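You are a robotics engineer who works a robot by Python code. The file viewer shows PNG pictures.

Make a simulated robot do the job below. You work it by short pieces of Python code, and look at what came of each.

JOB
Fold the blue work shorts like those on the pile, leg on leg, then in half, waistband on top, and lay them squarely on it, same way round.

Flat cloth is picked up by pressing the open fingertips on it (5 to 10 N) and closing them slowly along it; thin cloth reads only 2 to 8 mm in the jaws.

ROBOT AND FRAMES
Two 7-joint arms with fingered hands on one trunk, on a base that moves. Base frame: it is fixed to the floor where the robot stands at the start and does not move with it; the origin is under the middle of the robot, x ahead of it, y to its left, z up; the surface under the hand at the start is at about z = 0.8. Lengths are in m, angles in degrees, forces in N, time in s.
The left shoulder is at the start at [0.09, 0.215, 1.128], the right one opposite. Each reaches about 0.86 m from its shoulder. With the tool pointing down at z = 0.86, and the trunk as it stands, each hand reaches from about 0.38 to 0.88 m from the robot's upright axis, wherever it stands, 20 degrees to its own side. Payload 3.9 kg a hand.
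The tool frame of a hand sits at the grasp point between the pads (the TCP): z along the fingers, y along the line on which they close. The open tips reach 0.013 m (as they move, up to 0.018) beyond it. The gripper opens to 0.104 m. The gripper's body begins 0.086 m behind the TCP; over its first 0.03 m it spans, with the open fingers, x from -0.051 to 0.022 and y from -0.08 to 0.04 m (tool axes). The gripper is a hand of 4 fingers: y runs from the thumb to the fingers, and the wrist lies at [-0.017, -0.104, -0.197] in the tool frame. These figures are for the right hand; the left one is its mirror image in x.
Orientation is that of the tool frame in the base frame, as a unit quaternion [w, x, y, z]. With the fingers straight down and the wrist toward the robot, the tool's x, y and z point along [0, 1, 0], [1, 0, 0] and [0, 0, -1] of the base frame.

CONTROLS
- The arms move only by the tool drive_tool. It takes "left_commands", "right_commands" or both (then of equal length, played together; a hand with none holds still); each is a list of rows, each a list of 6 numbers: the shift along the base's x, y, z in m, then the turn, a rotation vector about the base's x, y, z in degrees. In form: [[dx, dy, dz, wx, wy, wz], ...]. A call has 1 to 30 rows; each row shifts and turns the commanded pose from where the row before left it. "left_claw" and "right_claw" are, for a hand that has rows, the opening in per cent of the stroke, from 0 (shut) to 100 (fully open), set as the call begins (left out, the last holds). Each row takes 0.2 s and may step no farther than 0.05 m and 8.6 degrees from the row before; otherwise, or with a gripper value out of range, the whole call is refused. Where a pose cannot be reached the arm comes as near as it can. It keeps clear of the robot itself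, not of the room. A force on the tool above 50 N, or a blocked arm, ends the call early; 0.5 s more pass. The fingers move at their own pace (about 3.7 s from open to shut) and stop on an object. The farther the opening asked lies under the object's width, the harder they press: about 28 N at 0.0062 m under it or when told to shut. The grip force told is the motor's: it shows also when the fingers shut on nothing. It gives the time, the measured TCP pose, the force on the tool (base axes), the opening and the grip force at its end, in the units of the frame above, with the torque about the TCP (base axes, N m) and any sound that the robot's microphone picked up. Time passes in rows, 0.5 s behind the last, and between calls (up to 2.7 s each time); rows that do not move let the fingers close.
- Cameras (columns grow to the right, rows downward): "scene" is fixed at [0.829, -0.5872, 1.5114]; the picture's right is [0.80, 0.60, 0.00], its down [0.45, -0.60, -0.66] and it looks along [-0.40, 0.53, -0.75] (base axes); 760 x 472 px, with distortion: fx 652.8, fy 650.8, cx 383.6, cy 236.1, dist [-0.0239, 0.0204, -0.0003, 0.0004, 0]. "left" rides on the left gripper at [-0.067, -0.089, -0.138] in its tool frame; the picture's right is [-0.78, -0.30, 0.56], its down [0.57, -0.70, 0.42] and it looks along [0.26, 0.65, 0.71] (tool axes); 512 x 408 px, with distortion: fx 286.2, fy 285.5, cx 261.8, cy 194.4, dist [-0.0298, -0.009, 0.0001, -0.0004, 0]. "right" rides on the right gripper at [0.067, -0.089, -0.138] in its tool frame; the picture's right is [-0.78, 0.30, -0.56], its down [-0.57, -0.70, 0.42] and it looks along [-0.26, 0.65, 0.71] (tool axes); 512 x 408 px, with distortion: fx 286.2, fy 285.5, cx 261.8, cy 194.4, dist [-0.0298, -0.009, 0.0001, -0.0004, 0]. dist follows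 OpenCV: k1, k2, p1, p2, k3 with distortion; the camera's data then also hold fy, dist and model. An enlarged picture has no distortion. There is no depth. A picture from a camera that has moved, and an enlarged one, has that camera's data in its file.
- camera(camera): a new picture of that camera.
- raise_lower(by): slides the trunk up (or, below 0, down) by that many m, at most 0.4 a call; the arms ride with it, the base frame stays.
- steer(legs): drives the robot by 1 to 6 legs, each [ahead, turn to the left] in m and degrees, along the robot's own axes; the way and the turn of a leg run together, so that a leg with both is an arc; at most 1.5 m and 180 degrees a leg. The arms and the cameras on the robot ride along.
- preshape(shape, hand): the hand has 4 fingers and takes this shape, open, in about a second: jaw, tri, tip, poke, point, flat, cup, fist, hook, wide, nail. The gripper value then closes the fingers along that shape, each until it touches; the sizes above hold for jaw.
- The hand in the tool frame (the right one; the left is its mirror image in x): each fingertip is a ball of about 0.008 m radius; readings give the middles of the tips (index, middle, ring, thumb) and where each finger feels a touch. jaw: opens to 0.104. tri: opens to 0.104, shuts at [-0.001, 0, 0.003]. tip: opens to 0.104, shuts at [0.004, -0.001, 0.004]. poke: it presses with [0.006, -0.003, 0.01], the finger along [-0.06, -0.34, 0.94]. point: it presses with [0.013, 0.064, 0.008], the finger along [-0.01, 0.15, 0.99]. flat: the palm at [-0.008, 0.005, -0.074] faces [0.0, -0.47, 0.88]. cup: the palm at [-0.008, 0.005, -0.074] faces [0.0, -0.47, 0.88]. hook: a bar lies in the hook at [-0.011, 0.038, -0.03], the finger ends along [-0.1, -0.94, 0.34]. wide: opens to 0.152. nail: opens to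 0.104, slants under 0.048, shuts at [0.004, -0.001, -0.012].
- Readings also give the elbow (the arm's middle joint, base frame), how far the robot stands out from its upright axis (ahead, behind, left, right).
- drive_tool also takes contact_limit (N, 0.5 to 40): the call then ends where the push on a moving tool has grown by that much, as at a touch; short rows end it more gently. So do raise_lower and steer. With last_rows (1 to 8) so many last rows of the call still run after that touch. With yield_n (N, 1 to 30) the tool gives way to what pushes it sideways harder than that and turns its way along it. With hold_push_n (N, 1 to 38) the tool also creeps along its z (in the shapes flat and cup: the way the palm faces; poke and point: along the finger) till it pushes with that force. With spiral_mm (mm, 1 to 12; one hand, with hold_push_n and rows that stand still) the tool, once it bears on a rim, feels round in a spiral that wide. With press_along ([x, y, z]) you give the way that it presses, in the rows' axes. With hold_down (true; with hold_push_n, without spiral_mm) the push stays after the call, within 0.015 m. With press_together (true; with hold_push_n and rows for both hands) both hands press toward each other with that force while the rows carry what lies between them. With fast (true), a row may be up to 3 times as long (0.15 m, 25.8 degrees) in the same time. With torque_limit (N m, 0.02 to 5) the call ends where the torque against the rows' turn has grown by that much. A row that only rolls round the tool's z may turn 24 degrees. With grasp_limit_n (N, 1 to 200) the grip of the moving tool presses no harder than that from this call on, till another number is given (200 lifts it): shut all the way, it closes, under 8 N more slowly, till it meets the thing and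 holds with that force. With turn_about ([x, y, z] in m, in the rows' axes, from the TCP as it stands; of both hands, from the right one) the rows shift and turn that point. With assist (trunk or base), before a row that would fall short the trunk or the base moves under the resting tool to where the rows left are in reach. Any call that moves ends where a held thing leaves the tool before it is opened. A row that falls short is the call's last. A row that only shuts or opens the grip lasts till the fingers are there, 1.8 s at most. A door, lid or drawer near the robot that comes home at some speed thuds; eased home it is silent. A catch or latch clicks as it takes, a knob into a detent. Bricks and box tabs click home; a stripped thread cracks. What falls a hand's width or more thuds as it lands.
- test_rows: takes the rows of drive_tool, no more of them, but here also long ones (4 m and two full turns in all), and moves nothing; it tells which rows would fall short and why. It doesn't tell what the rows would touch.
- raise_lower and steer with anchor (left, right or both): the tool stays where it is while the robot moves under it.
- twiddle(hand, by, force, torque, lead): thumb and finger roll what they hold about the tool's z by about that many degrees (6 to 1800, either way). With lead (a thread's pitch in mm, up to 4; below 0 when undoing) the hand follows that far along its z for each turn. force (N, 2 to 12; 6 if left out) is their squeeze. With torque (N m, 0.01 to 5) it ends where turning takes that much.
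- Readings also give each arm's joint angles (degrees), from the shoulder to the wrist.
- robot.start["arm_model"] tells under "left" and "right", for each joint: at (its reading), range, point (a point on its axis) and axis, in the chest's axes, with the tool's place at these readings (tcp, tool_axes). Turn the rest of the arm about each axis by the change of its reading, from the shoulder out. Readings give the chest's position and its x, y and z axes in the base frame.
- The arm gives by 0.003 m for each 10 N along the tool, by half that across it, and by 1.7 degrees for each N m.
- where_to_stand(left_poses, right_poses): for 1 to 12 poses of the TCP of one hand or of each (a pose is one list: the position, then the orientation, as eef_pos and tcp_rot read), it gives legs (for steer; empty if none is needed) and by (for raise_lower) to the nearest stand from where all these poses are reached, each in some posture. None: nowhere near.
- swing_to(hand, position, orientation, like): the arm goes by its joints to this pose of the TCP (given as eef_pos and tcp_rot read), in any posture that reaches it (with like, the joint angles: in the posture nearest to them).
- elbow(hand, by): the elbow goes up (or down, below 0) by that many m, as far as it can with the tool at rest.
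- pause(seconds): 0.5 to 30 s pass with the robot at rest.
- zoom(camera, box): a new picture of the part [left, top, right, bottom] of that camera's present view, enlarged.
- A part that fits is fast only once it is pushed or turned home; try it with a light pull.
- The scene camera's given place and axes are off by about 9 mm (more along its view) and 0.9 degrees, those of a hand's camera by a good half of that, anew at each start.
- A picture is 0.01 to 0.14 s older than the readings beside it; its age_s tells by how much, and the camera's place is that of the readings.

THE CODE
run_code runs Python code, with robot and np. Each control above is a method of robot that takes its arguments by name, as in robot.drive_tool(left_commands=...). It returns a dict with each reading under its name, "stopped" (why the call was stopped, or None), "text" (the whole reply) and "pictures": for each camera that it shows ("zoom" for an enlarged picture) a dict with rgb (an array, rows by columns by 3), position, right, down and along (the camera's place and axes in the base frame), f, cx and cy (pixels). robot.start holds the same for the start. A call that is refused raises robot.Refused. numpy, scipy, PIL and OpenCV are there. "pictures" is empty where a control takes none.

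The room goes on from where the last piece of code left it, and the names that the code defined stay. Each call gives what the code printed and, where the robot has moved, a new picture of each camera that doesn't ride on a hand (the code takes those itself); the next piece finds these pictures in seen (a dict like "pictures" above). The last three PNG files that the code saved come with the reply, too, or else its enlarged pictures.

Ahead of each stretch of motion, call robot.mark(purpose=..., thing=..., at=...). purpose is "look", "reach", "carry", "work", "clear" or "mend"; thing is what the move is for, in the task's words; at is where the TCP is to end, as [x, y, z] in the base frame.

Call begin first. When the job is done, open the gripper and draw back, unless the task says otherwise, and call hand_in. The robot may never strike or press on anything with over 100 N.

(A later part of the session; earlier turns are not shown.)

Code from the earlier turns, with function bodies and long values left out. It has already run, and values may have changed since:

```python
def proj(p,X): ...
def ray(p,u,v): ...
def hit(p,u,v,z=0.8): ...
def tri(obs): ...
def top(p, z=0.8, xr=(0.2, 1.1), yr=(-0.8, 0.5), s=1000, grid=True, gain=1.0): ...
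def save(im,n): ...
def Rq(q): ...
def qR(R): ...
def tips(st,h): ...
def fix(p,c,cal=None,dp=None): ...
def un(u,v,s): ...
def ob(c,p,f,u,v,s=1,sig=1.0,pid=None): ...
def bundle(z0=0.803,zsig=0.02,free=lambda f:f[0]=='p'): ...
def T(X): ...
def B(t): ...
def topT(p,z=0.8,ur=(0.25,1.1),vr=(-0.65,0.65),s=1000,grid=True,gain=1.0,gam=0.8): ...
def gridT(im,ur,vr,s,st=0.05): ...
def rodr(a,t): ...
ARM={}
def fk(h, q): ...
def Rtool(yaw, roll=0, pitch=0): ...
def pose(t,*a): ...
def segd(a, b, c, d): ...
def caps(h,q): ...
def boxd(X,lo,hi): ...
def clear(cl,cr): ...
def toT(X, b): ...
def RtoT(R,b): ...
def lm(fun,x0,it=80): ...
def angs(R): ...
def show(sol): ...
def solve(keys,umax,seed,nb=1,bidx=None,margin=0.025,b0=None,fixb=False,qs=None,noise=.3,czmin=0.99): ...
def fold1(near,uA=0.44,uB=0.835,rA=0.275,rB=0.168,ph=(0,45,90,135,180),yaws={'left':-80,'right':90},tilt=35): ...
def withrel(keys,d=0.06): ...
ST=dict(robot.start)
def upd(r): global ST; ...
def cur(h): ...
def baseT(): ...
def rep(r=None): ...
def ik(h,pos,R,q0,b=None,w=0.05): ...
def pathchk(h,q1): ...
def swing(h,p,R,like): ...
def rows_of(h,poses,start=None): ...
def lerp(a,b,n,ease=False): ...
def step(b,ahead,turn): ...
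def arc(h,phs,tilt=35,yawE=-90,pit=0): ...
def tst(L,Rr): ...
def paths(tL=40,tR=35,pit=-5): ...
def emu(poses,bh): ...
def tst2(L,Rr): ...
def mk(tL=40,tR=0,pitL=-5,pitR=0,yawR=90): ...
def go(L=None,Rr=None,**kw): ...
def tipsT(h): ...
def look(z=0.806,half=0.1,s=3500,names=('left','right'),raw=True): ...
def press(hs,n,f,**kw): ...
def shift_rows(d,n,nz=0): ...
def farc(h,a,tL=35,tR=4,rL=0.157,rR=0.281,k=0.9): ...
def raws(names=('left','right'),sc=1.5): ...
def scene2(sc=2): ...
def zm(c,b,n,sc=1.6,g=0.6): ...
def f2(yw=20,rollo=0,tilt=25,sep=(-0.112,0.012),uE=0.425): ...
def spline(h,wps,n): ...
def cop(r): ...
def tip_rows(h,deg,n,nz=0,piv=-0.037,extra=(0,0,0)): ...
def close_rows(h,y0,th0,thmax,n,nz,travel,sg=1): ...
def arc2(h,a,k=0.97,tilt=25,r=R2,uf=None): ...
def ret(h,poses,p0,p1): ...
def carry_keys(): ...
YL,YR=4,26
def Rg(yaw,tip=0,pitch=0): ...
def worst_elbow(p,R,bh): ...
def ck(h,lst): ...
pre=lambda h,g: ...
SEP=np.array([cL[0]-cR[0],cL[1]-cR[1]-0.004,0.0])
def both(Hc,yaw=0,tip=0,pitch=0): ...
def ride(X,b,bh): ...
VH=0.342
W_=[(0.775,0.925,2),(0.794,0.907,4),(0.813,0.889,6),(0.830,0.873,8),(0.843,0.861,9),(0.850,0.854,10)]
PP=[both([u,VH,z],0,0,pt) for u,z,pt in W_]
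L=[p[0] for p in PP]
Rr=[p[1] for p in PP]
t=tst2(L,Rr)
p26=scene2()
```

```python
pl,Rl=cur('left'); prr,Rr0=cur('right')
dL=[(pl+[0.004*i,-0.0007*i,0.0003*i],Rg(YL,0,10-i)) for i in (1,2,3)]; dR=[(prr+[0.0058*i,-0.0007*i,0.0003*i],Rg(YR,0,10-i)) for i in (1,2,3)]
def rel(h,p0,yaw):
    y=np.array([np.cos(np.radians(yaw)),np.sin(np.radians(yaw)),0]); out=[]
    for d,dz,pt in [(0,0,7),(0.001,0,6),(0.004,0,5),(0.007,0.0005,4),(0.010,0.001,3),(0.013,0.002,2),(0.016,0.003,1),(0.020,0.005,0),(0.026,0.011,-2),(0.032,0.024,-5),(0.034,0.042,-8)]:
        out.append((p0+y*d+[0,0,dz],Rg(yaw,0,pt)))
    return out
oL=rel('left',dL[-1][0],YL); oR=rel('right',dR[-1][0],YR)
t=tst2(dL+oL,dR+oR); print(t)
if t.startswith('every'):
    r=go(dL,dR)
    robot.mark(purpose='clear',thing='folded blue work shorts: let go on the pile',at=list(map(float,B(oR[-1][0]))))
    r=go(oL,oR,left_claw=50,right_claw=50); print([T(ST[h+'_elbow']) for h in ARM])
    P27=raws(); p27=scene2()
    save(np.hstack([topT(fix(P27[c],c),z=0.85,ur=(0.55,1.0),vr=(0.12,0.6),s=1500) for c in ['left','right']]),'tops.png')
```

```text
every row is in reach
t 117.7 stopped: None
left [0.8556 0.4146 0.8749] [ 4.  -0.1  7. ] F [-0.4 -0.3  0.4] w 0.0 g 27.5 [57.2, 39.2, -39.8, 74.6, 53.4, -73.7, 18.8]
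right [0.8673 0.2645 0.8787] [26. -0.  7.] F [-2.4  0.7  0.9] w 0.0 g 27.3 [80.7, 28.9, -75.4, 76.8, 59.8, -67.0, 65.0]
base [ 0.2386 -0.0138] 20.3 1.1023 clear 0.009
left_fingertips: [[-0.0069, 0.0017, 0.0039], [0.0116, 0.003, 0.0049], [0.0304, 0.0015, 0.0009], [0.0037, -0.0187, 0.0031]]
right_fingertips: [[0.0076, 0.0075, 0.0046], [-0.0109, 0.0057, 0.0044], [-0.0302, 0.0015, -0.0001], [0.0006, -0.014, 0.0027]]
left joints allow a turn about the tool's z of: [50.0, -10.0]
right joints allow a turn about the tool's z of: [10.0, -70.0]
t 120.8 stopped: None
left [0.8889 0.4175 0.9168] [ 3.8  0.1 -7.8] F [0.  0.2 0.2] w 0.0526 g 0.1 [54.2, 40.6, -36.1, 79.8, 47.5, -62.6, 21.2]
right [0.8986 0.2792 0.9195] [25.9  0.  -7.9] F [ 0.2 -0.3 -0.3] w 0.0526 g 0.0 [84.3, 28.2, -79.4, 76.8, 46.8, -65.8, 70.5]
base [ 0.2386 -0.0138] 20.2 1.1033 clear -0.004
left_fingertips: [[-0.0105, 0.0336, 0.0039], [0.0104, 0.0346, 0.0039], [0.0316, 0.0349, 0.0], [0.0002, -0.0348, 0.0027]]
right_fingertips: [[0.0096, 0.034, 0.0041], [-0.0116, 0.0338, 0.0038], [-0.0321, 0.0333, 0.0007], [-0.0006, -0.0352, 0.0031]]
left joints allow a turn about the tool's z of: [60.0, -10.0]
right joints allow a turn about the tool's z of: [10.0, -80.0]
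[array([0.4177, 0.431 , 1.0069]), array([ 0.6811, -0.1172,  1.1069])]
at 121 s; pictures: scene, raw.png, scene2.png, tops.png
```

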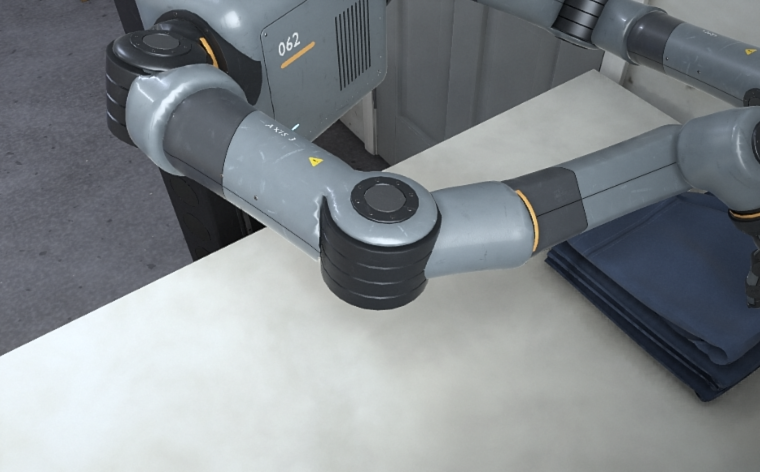

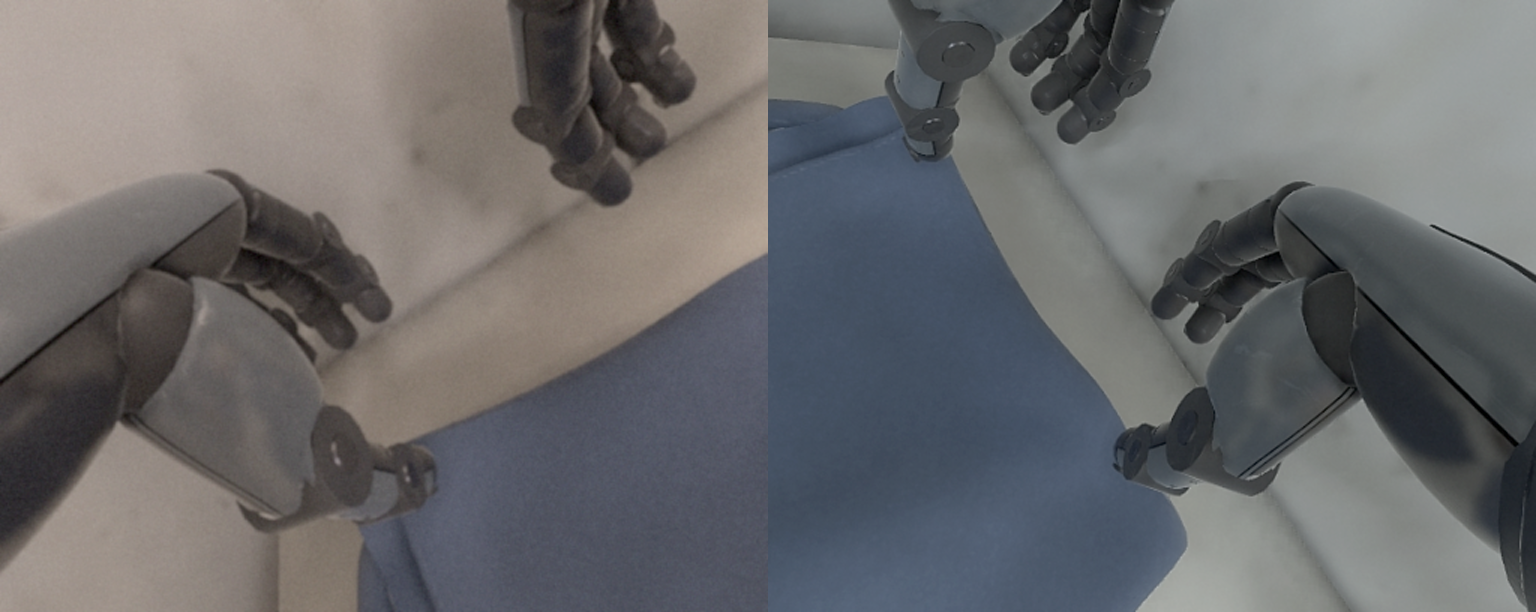

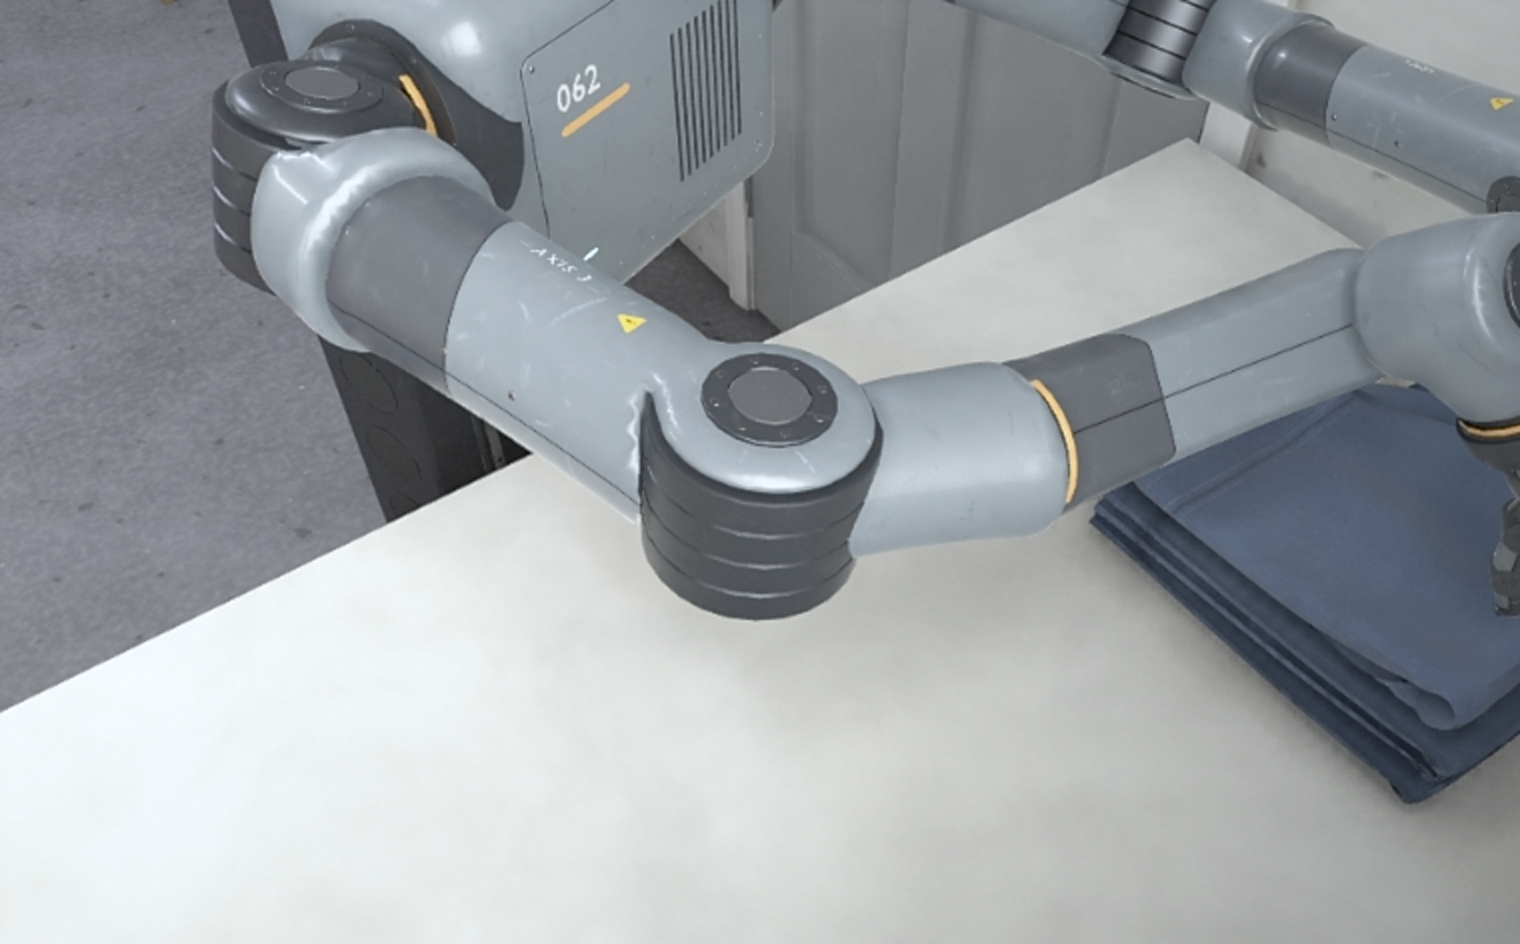

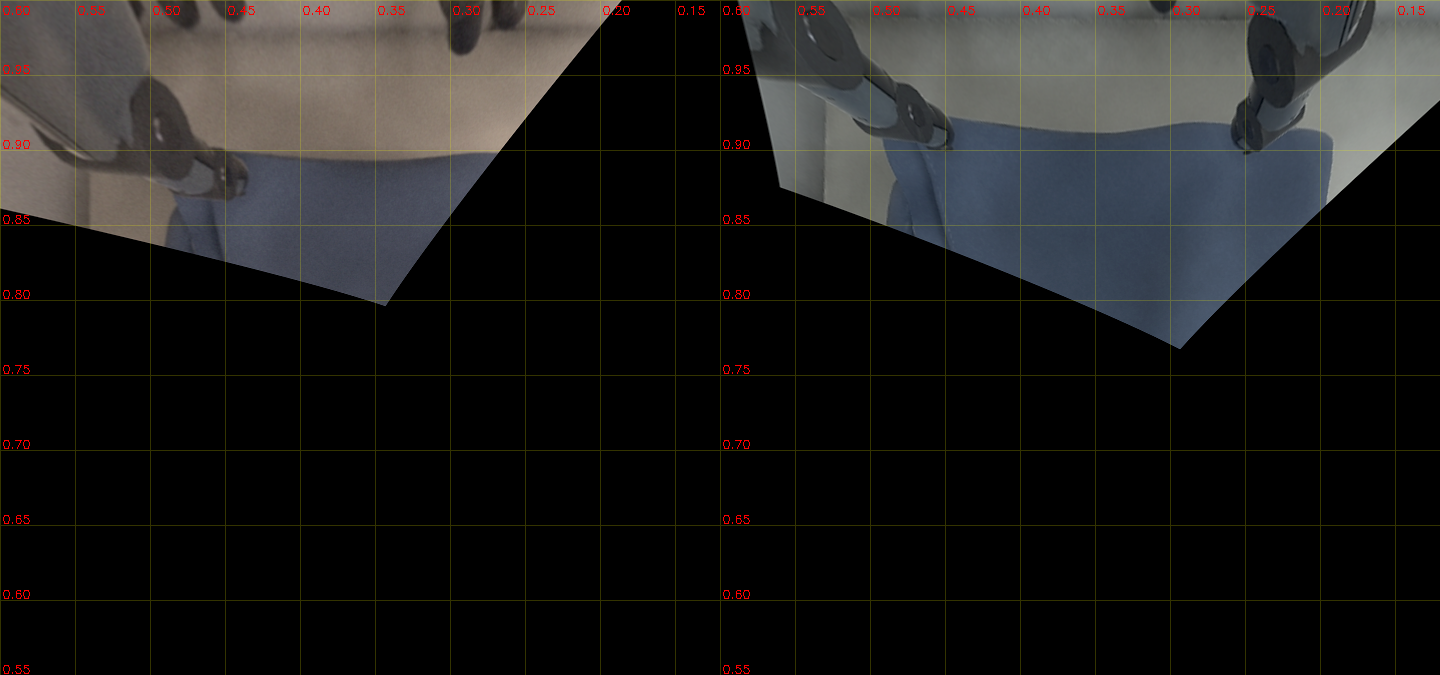

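```python
eL=(np.array([0.875,0.41,1.03]),Rg(4,0,-10)); eR=(np.array([0.88,0.21,1.03]),Rg(24,0,-10))
L=lerp(cur('left'),eL,7,True);Rr=lerp(cur('right'),eR,7,True); t=tst2(L,Rr); print(t)
if t.startswith('every'):
    robot.mark(purpose='clear',thing='hands away from the pile of shorts',at=list(map(float,B([0.56,0.09,1.03]))))
    r=go(L,Rr,left_claw=100,right_claw=100); print([T(ST[h+'_elbow']) for h in ARM])
    P28={c:robot.camera(camera=c)['pictures'][c] for c in ['left','right']}
    r=robot.steer(legs=[[-0.33,0]]); rep(r)
    P29=raws(); p29=scene2()
    save(np.hstack([topT(fix(P29[c],c),z=0.85,ur=(0.55,1.0),vr=(0.12,0.6),s=1500) for c in ['left','right']]),'tops.png')
```

```text
every row is in reach
t 122.8 stopped: None
left [0.875  0.4102 1.0301] [ 4.1 -0.  -9.9] F [ 0.3 -0.1  0.1] w 0.1001 g 0.1 [61.3, 44.8, -31.8, 85.5, 52.3, -72.5, 23.2]
right [0.8808 0.2109 1.0301] [ 24.3  -0.1 -10.3] F [ 0.4 -0.3 -0.5] w 0.103 g 0.1 [88.6, 44.4, -72.3, 96.6, 52.0, -76.7, 69.8]
base [ 0.2386 -0.0138] 20.3 1.1019 clear 0.054
left_fingertips: [[-0.0114, 0.0588, 0.0026], [0.0109, 0.0588, 0.0042], [0.0351, 0.0597, 0.002], [-0.0004, -0.0603, 0.001]]
right_fingertips: [[0.0115, 0.0574, 0.0031], [-0.0112, 0.0594, 0.0038], [-0.0352, 0.0592, -0.0004], [-0.0008, -0.0617, 0.001]]
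left joints allow a turn about the tool's z of: [70.0, -80.0]
right joints allow a turn about the tool's z of: [70.0, -110.0]
[array([0.4232, 0.4434, 1.048 ]), array([ 0.688 , -0.1887,  1.1549])]
t 124.8 stopped: None
left [0.5648 0.2921 1.0318] [  3.7  -0.  -10.1] F [ 0.  -0.1  0.5] w 0.0999 g 0.1 [61.2, 44.8, -31.8, 85.6, 52.2, -72.4, 23.2]
right [0.5688 0.0928 1.0321] [ 24.   -0.1 -10.5] F [-0.3 -0.5 -0.2] w 0.103 g 0.0 [88.6, 44.5, -72.3, 96.8, 51.9, -76.8, 69.9]
base [-0.0719 -0.1297] 20.2 1.1018 clear 0.054
at 125 s; pictures: scene, raw.png, scene2.png, tops.png
```

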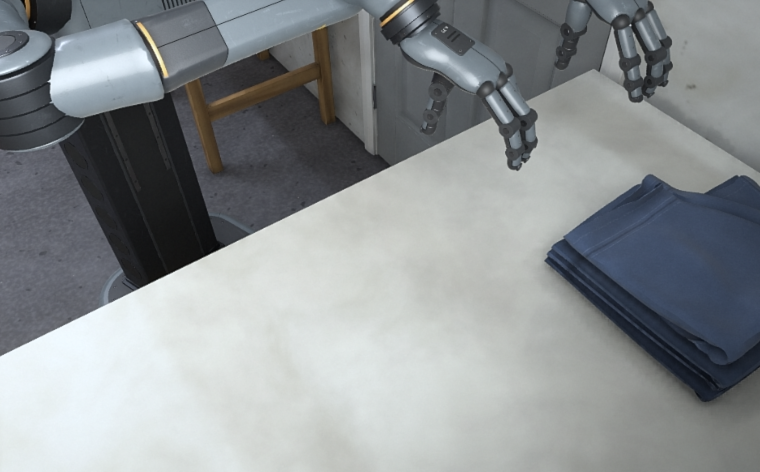

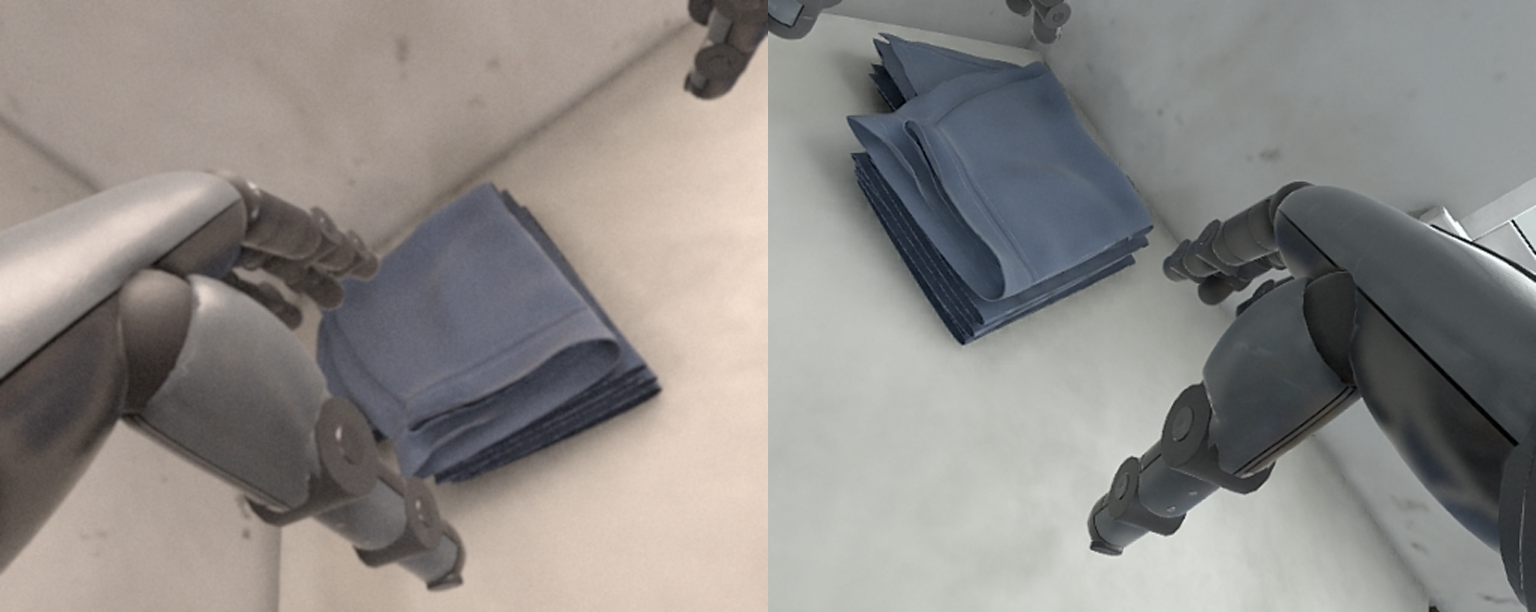

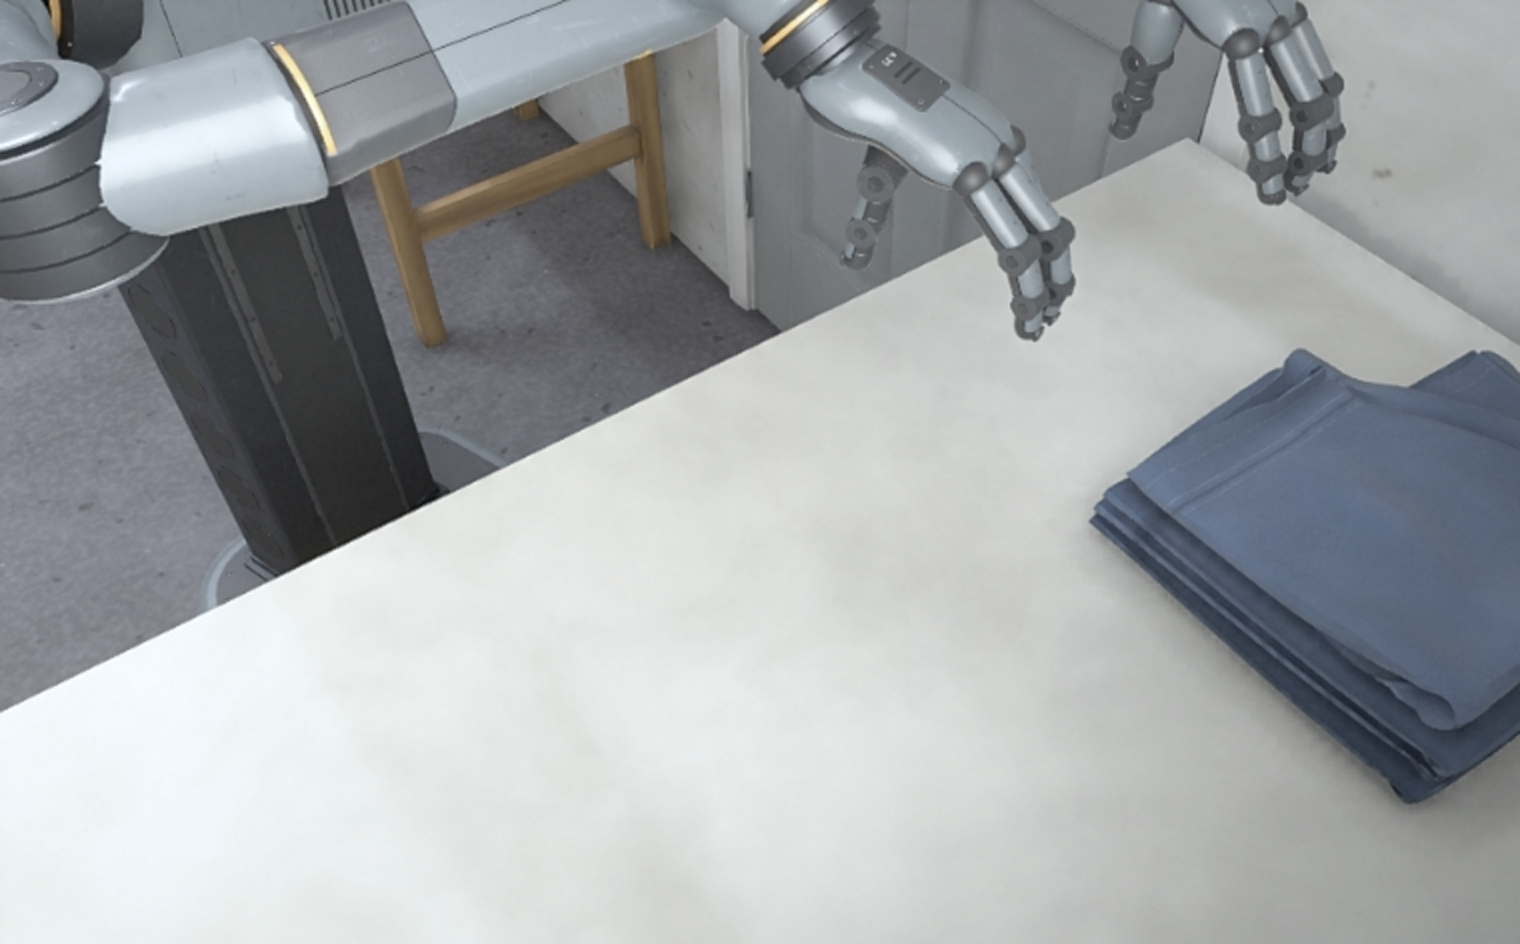

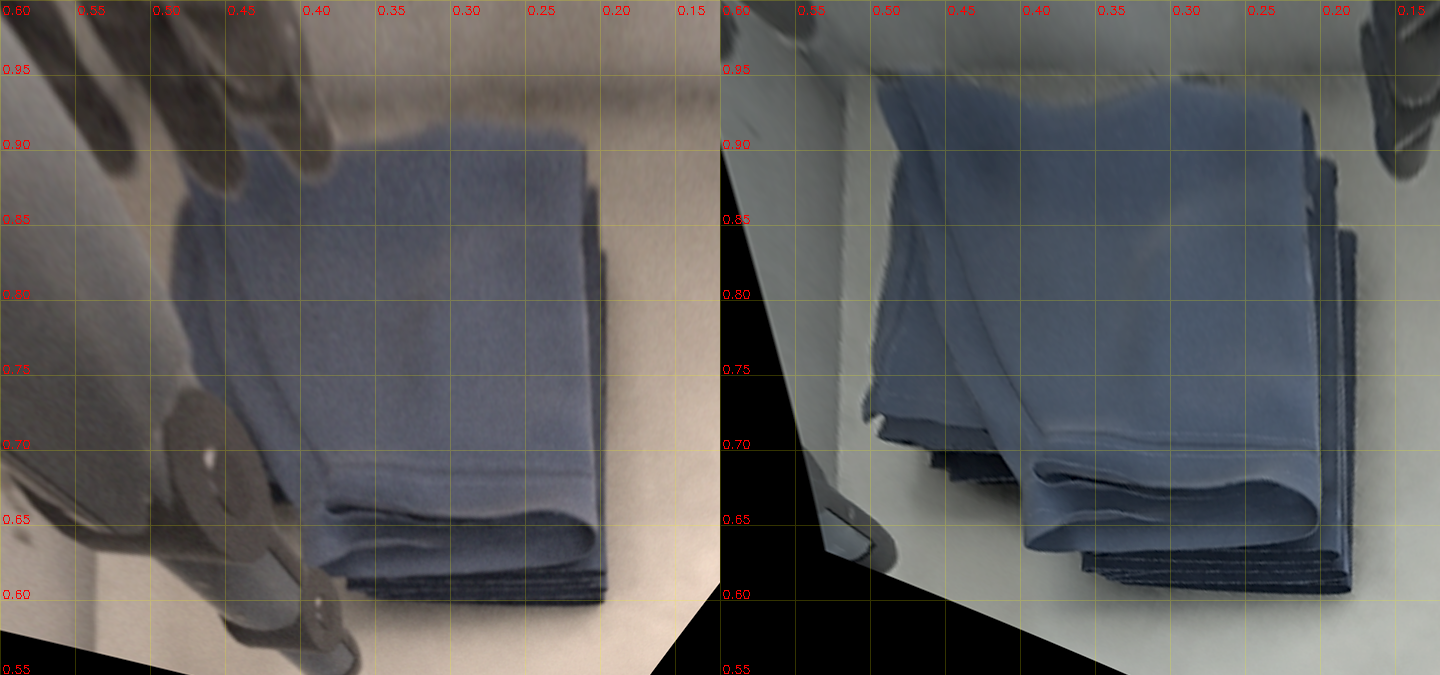

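```python
zm('right',[30,10,290,240],'e1',2.4); zm('left',[190,110,460,340],'e2',2.4); zm('scene',[520,160,760,410],'e3',2);
```

```text
at 125 s; pictures: ze1.png, ze2.png, ze3.png
```

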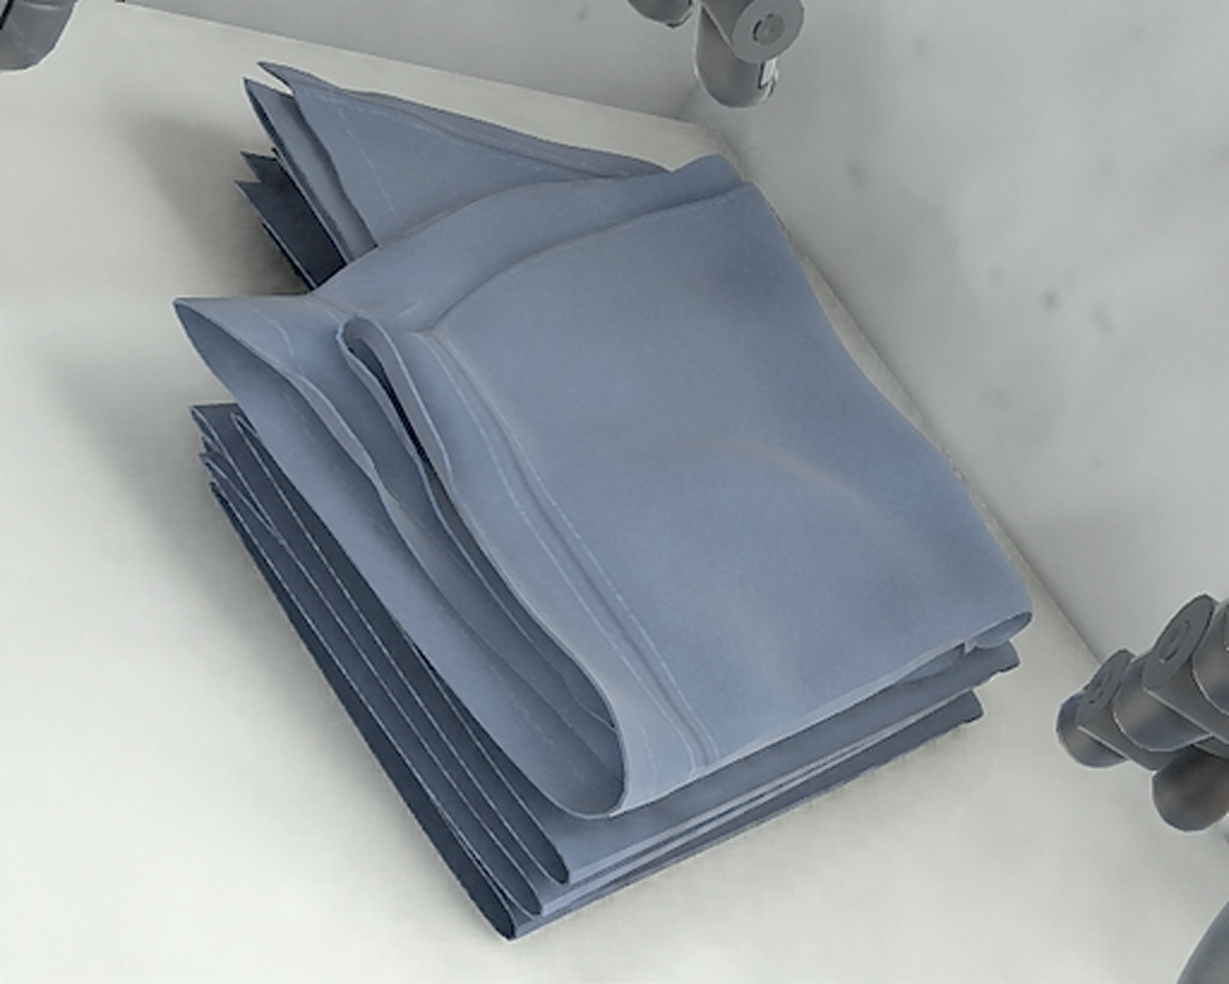

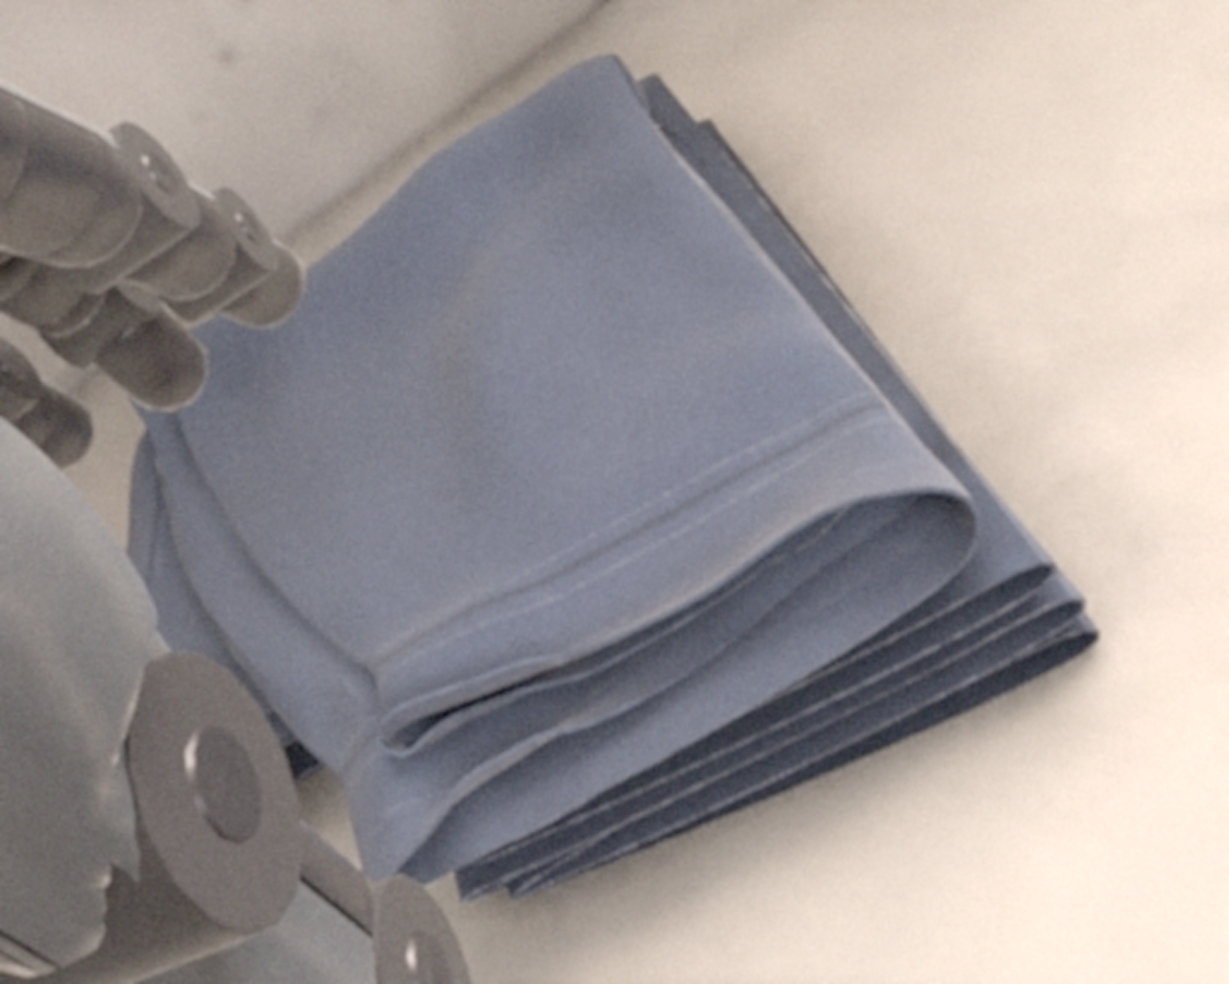

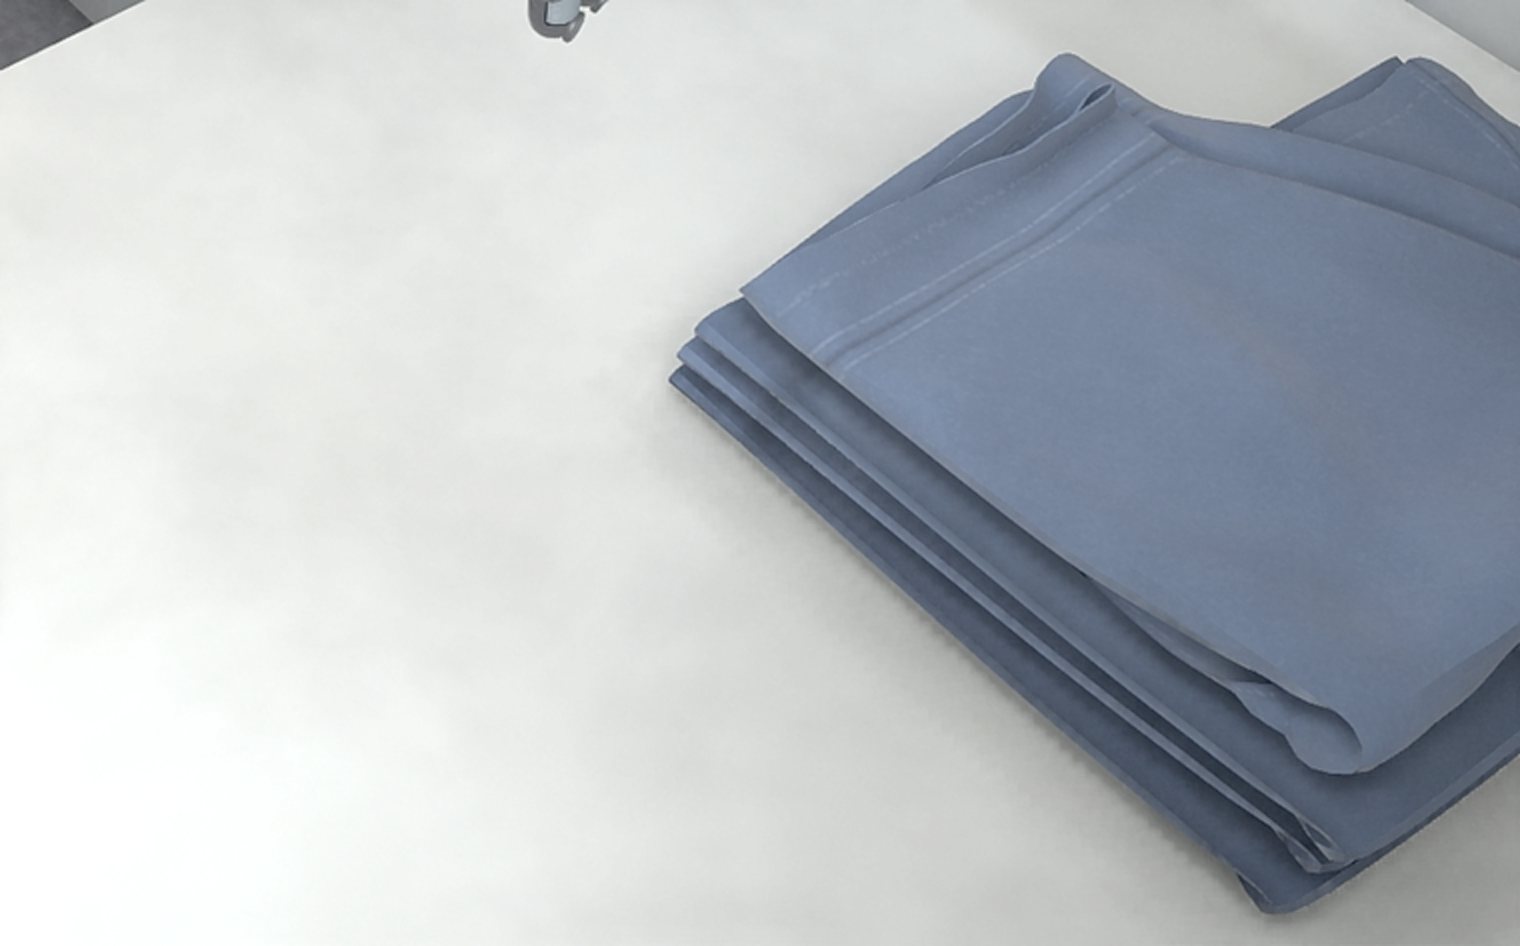

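Request:
hand_in()

```text
Handed in.
```

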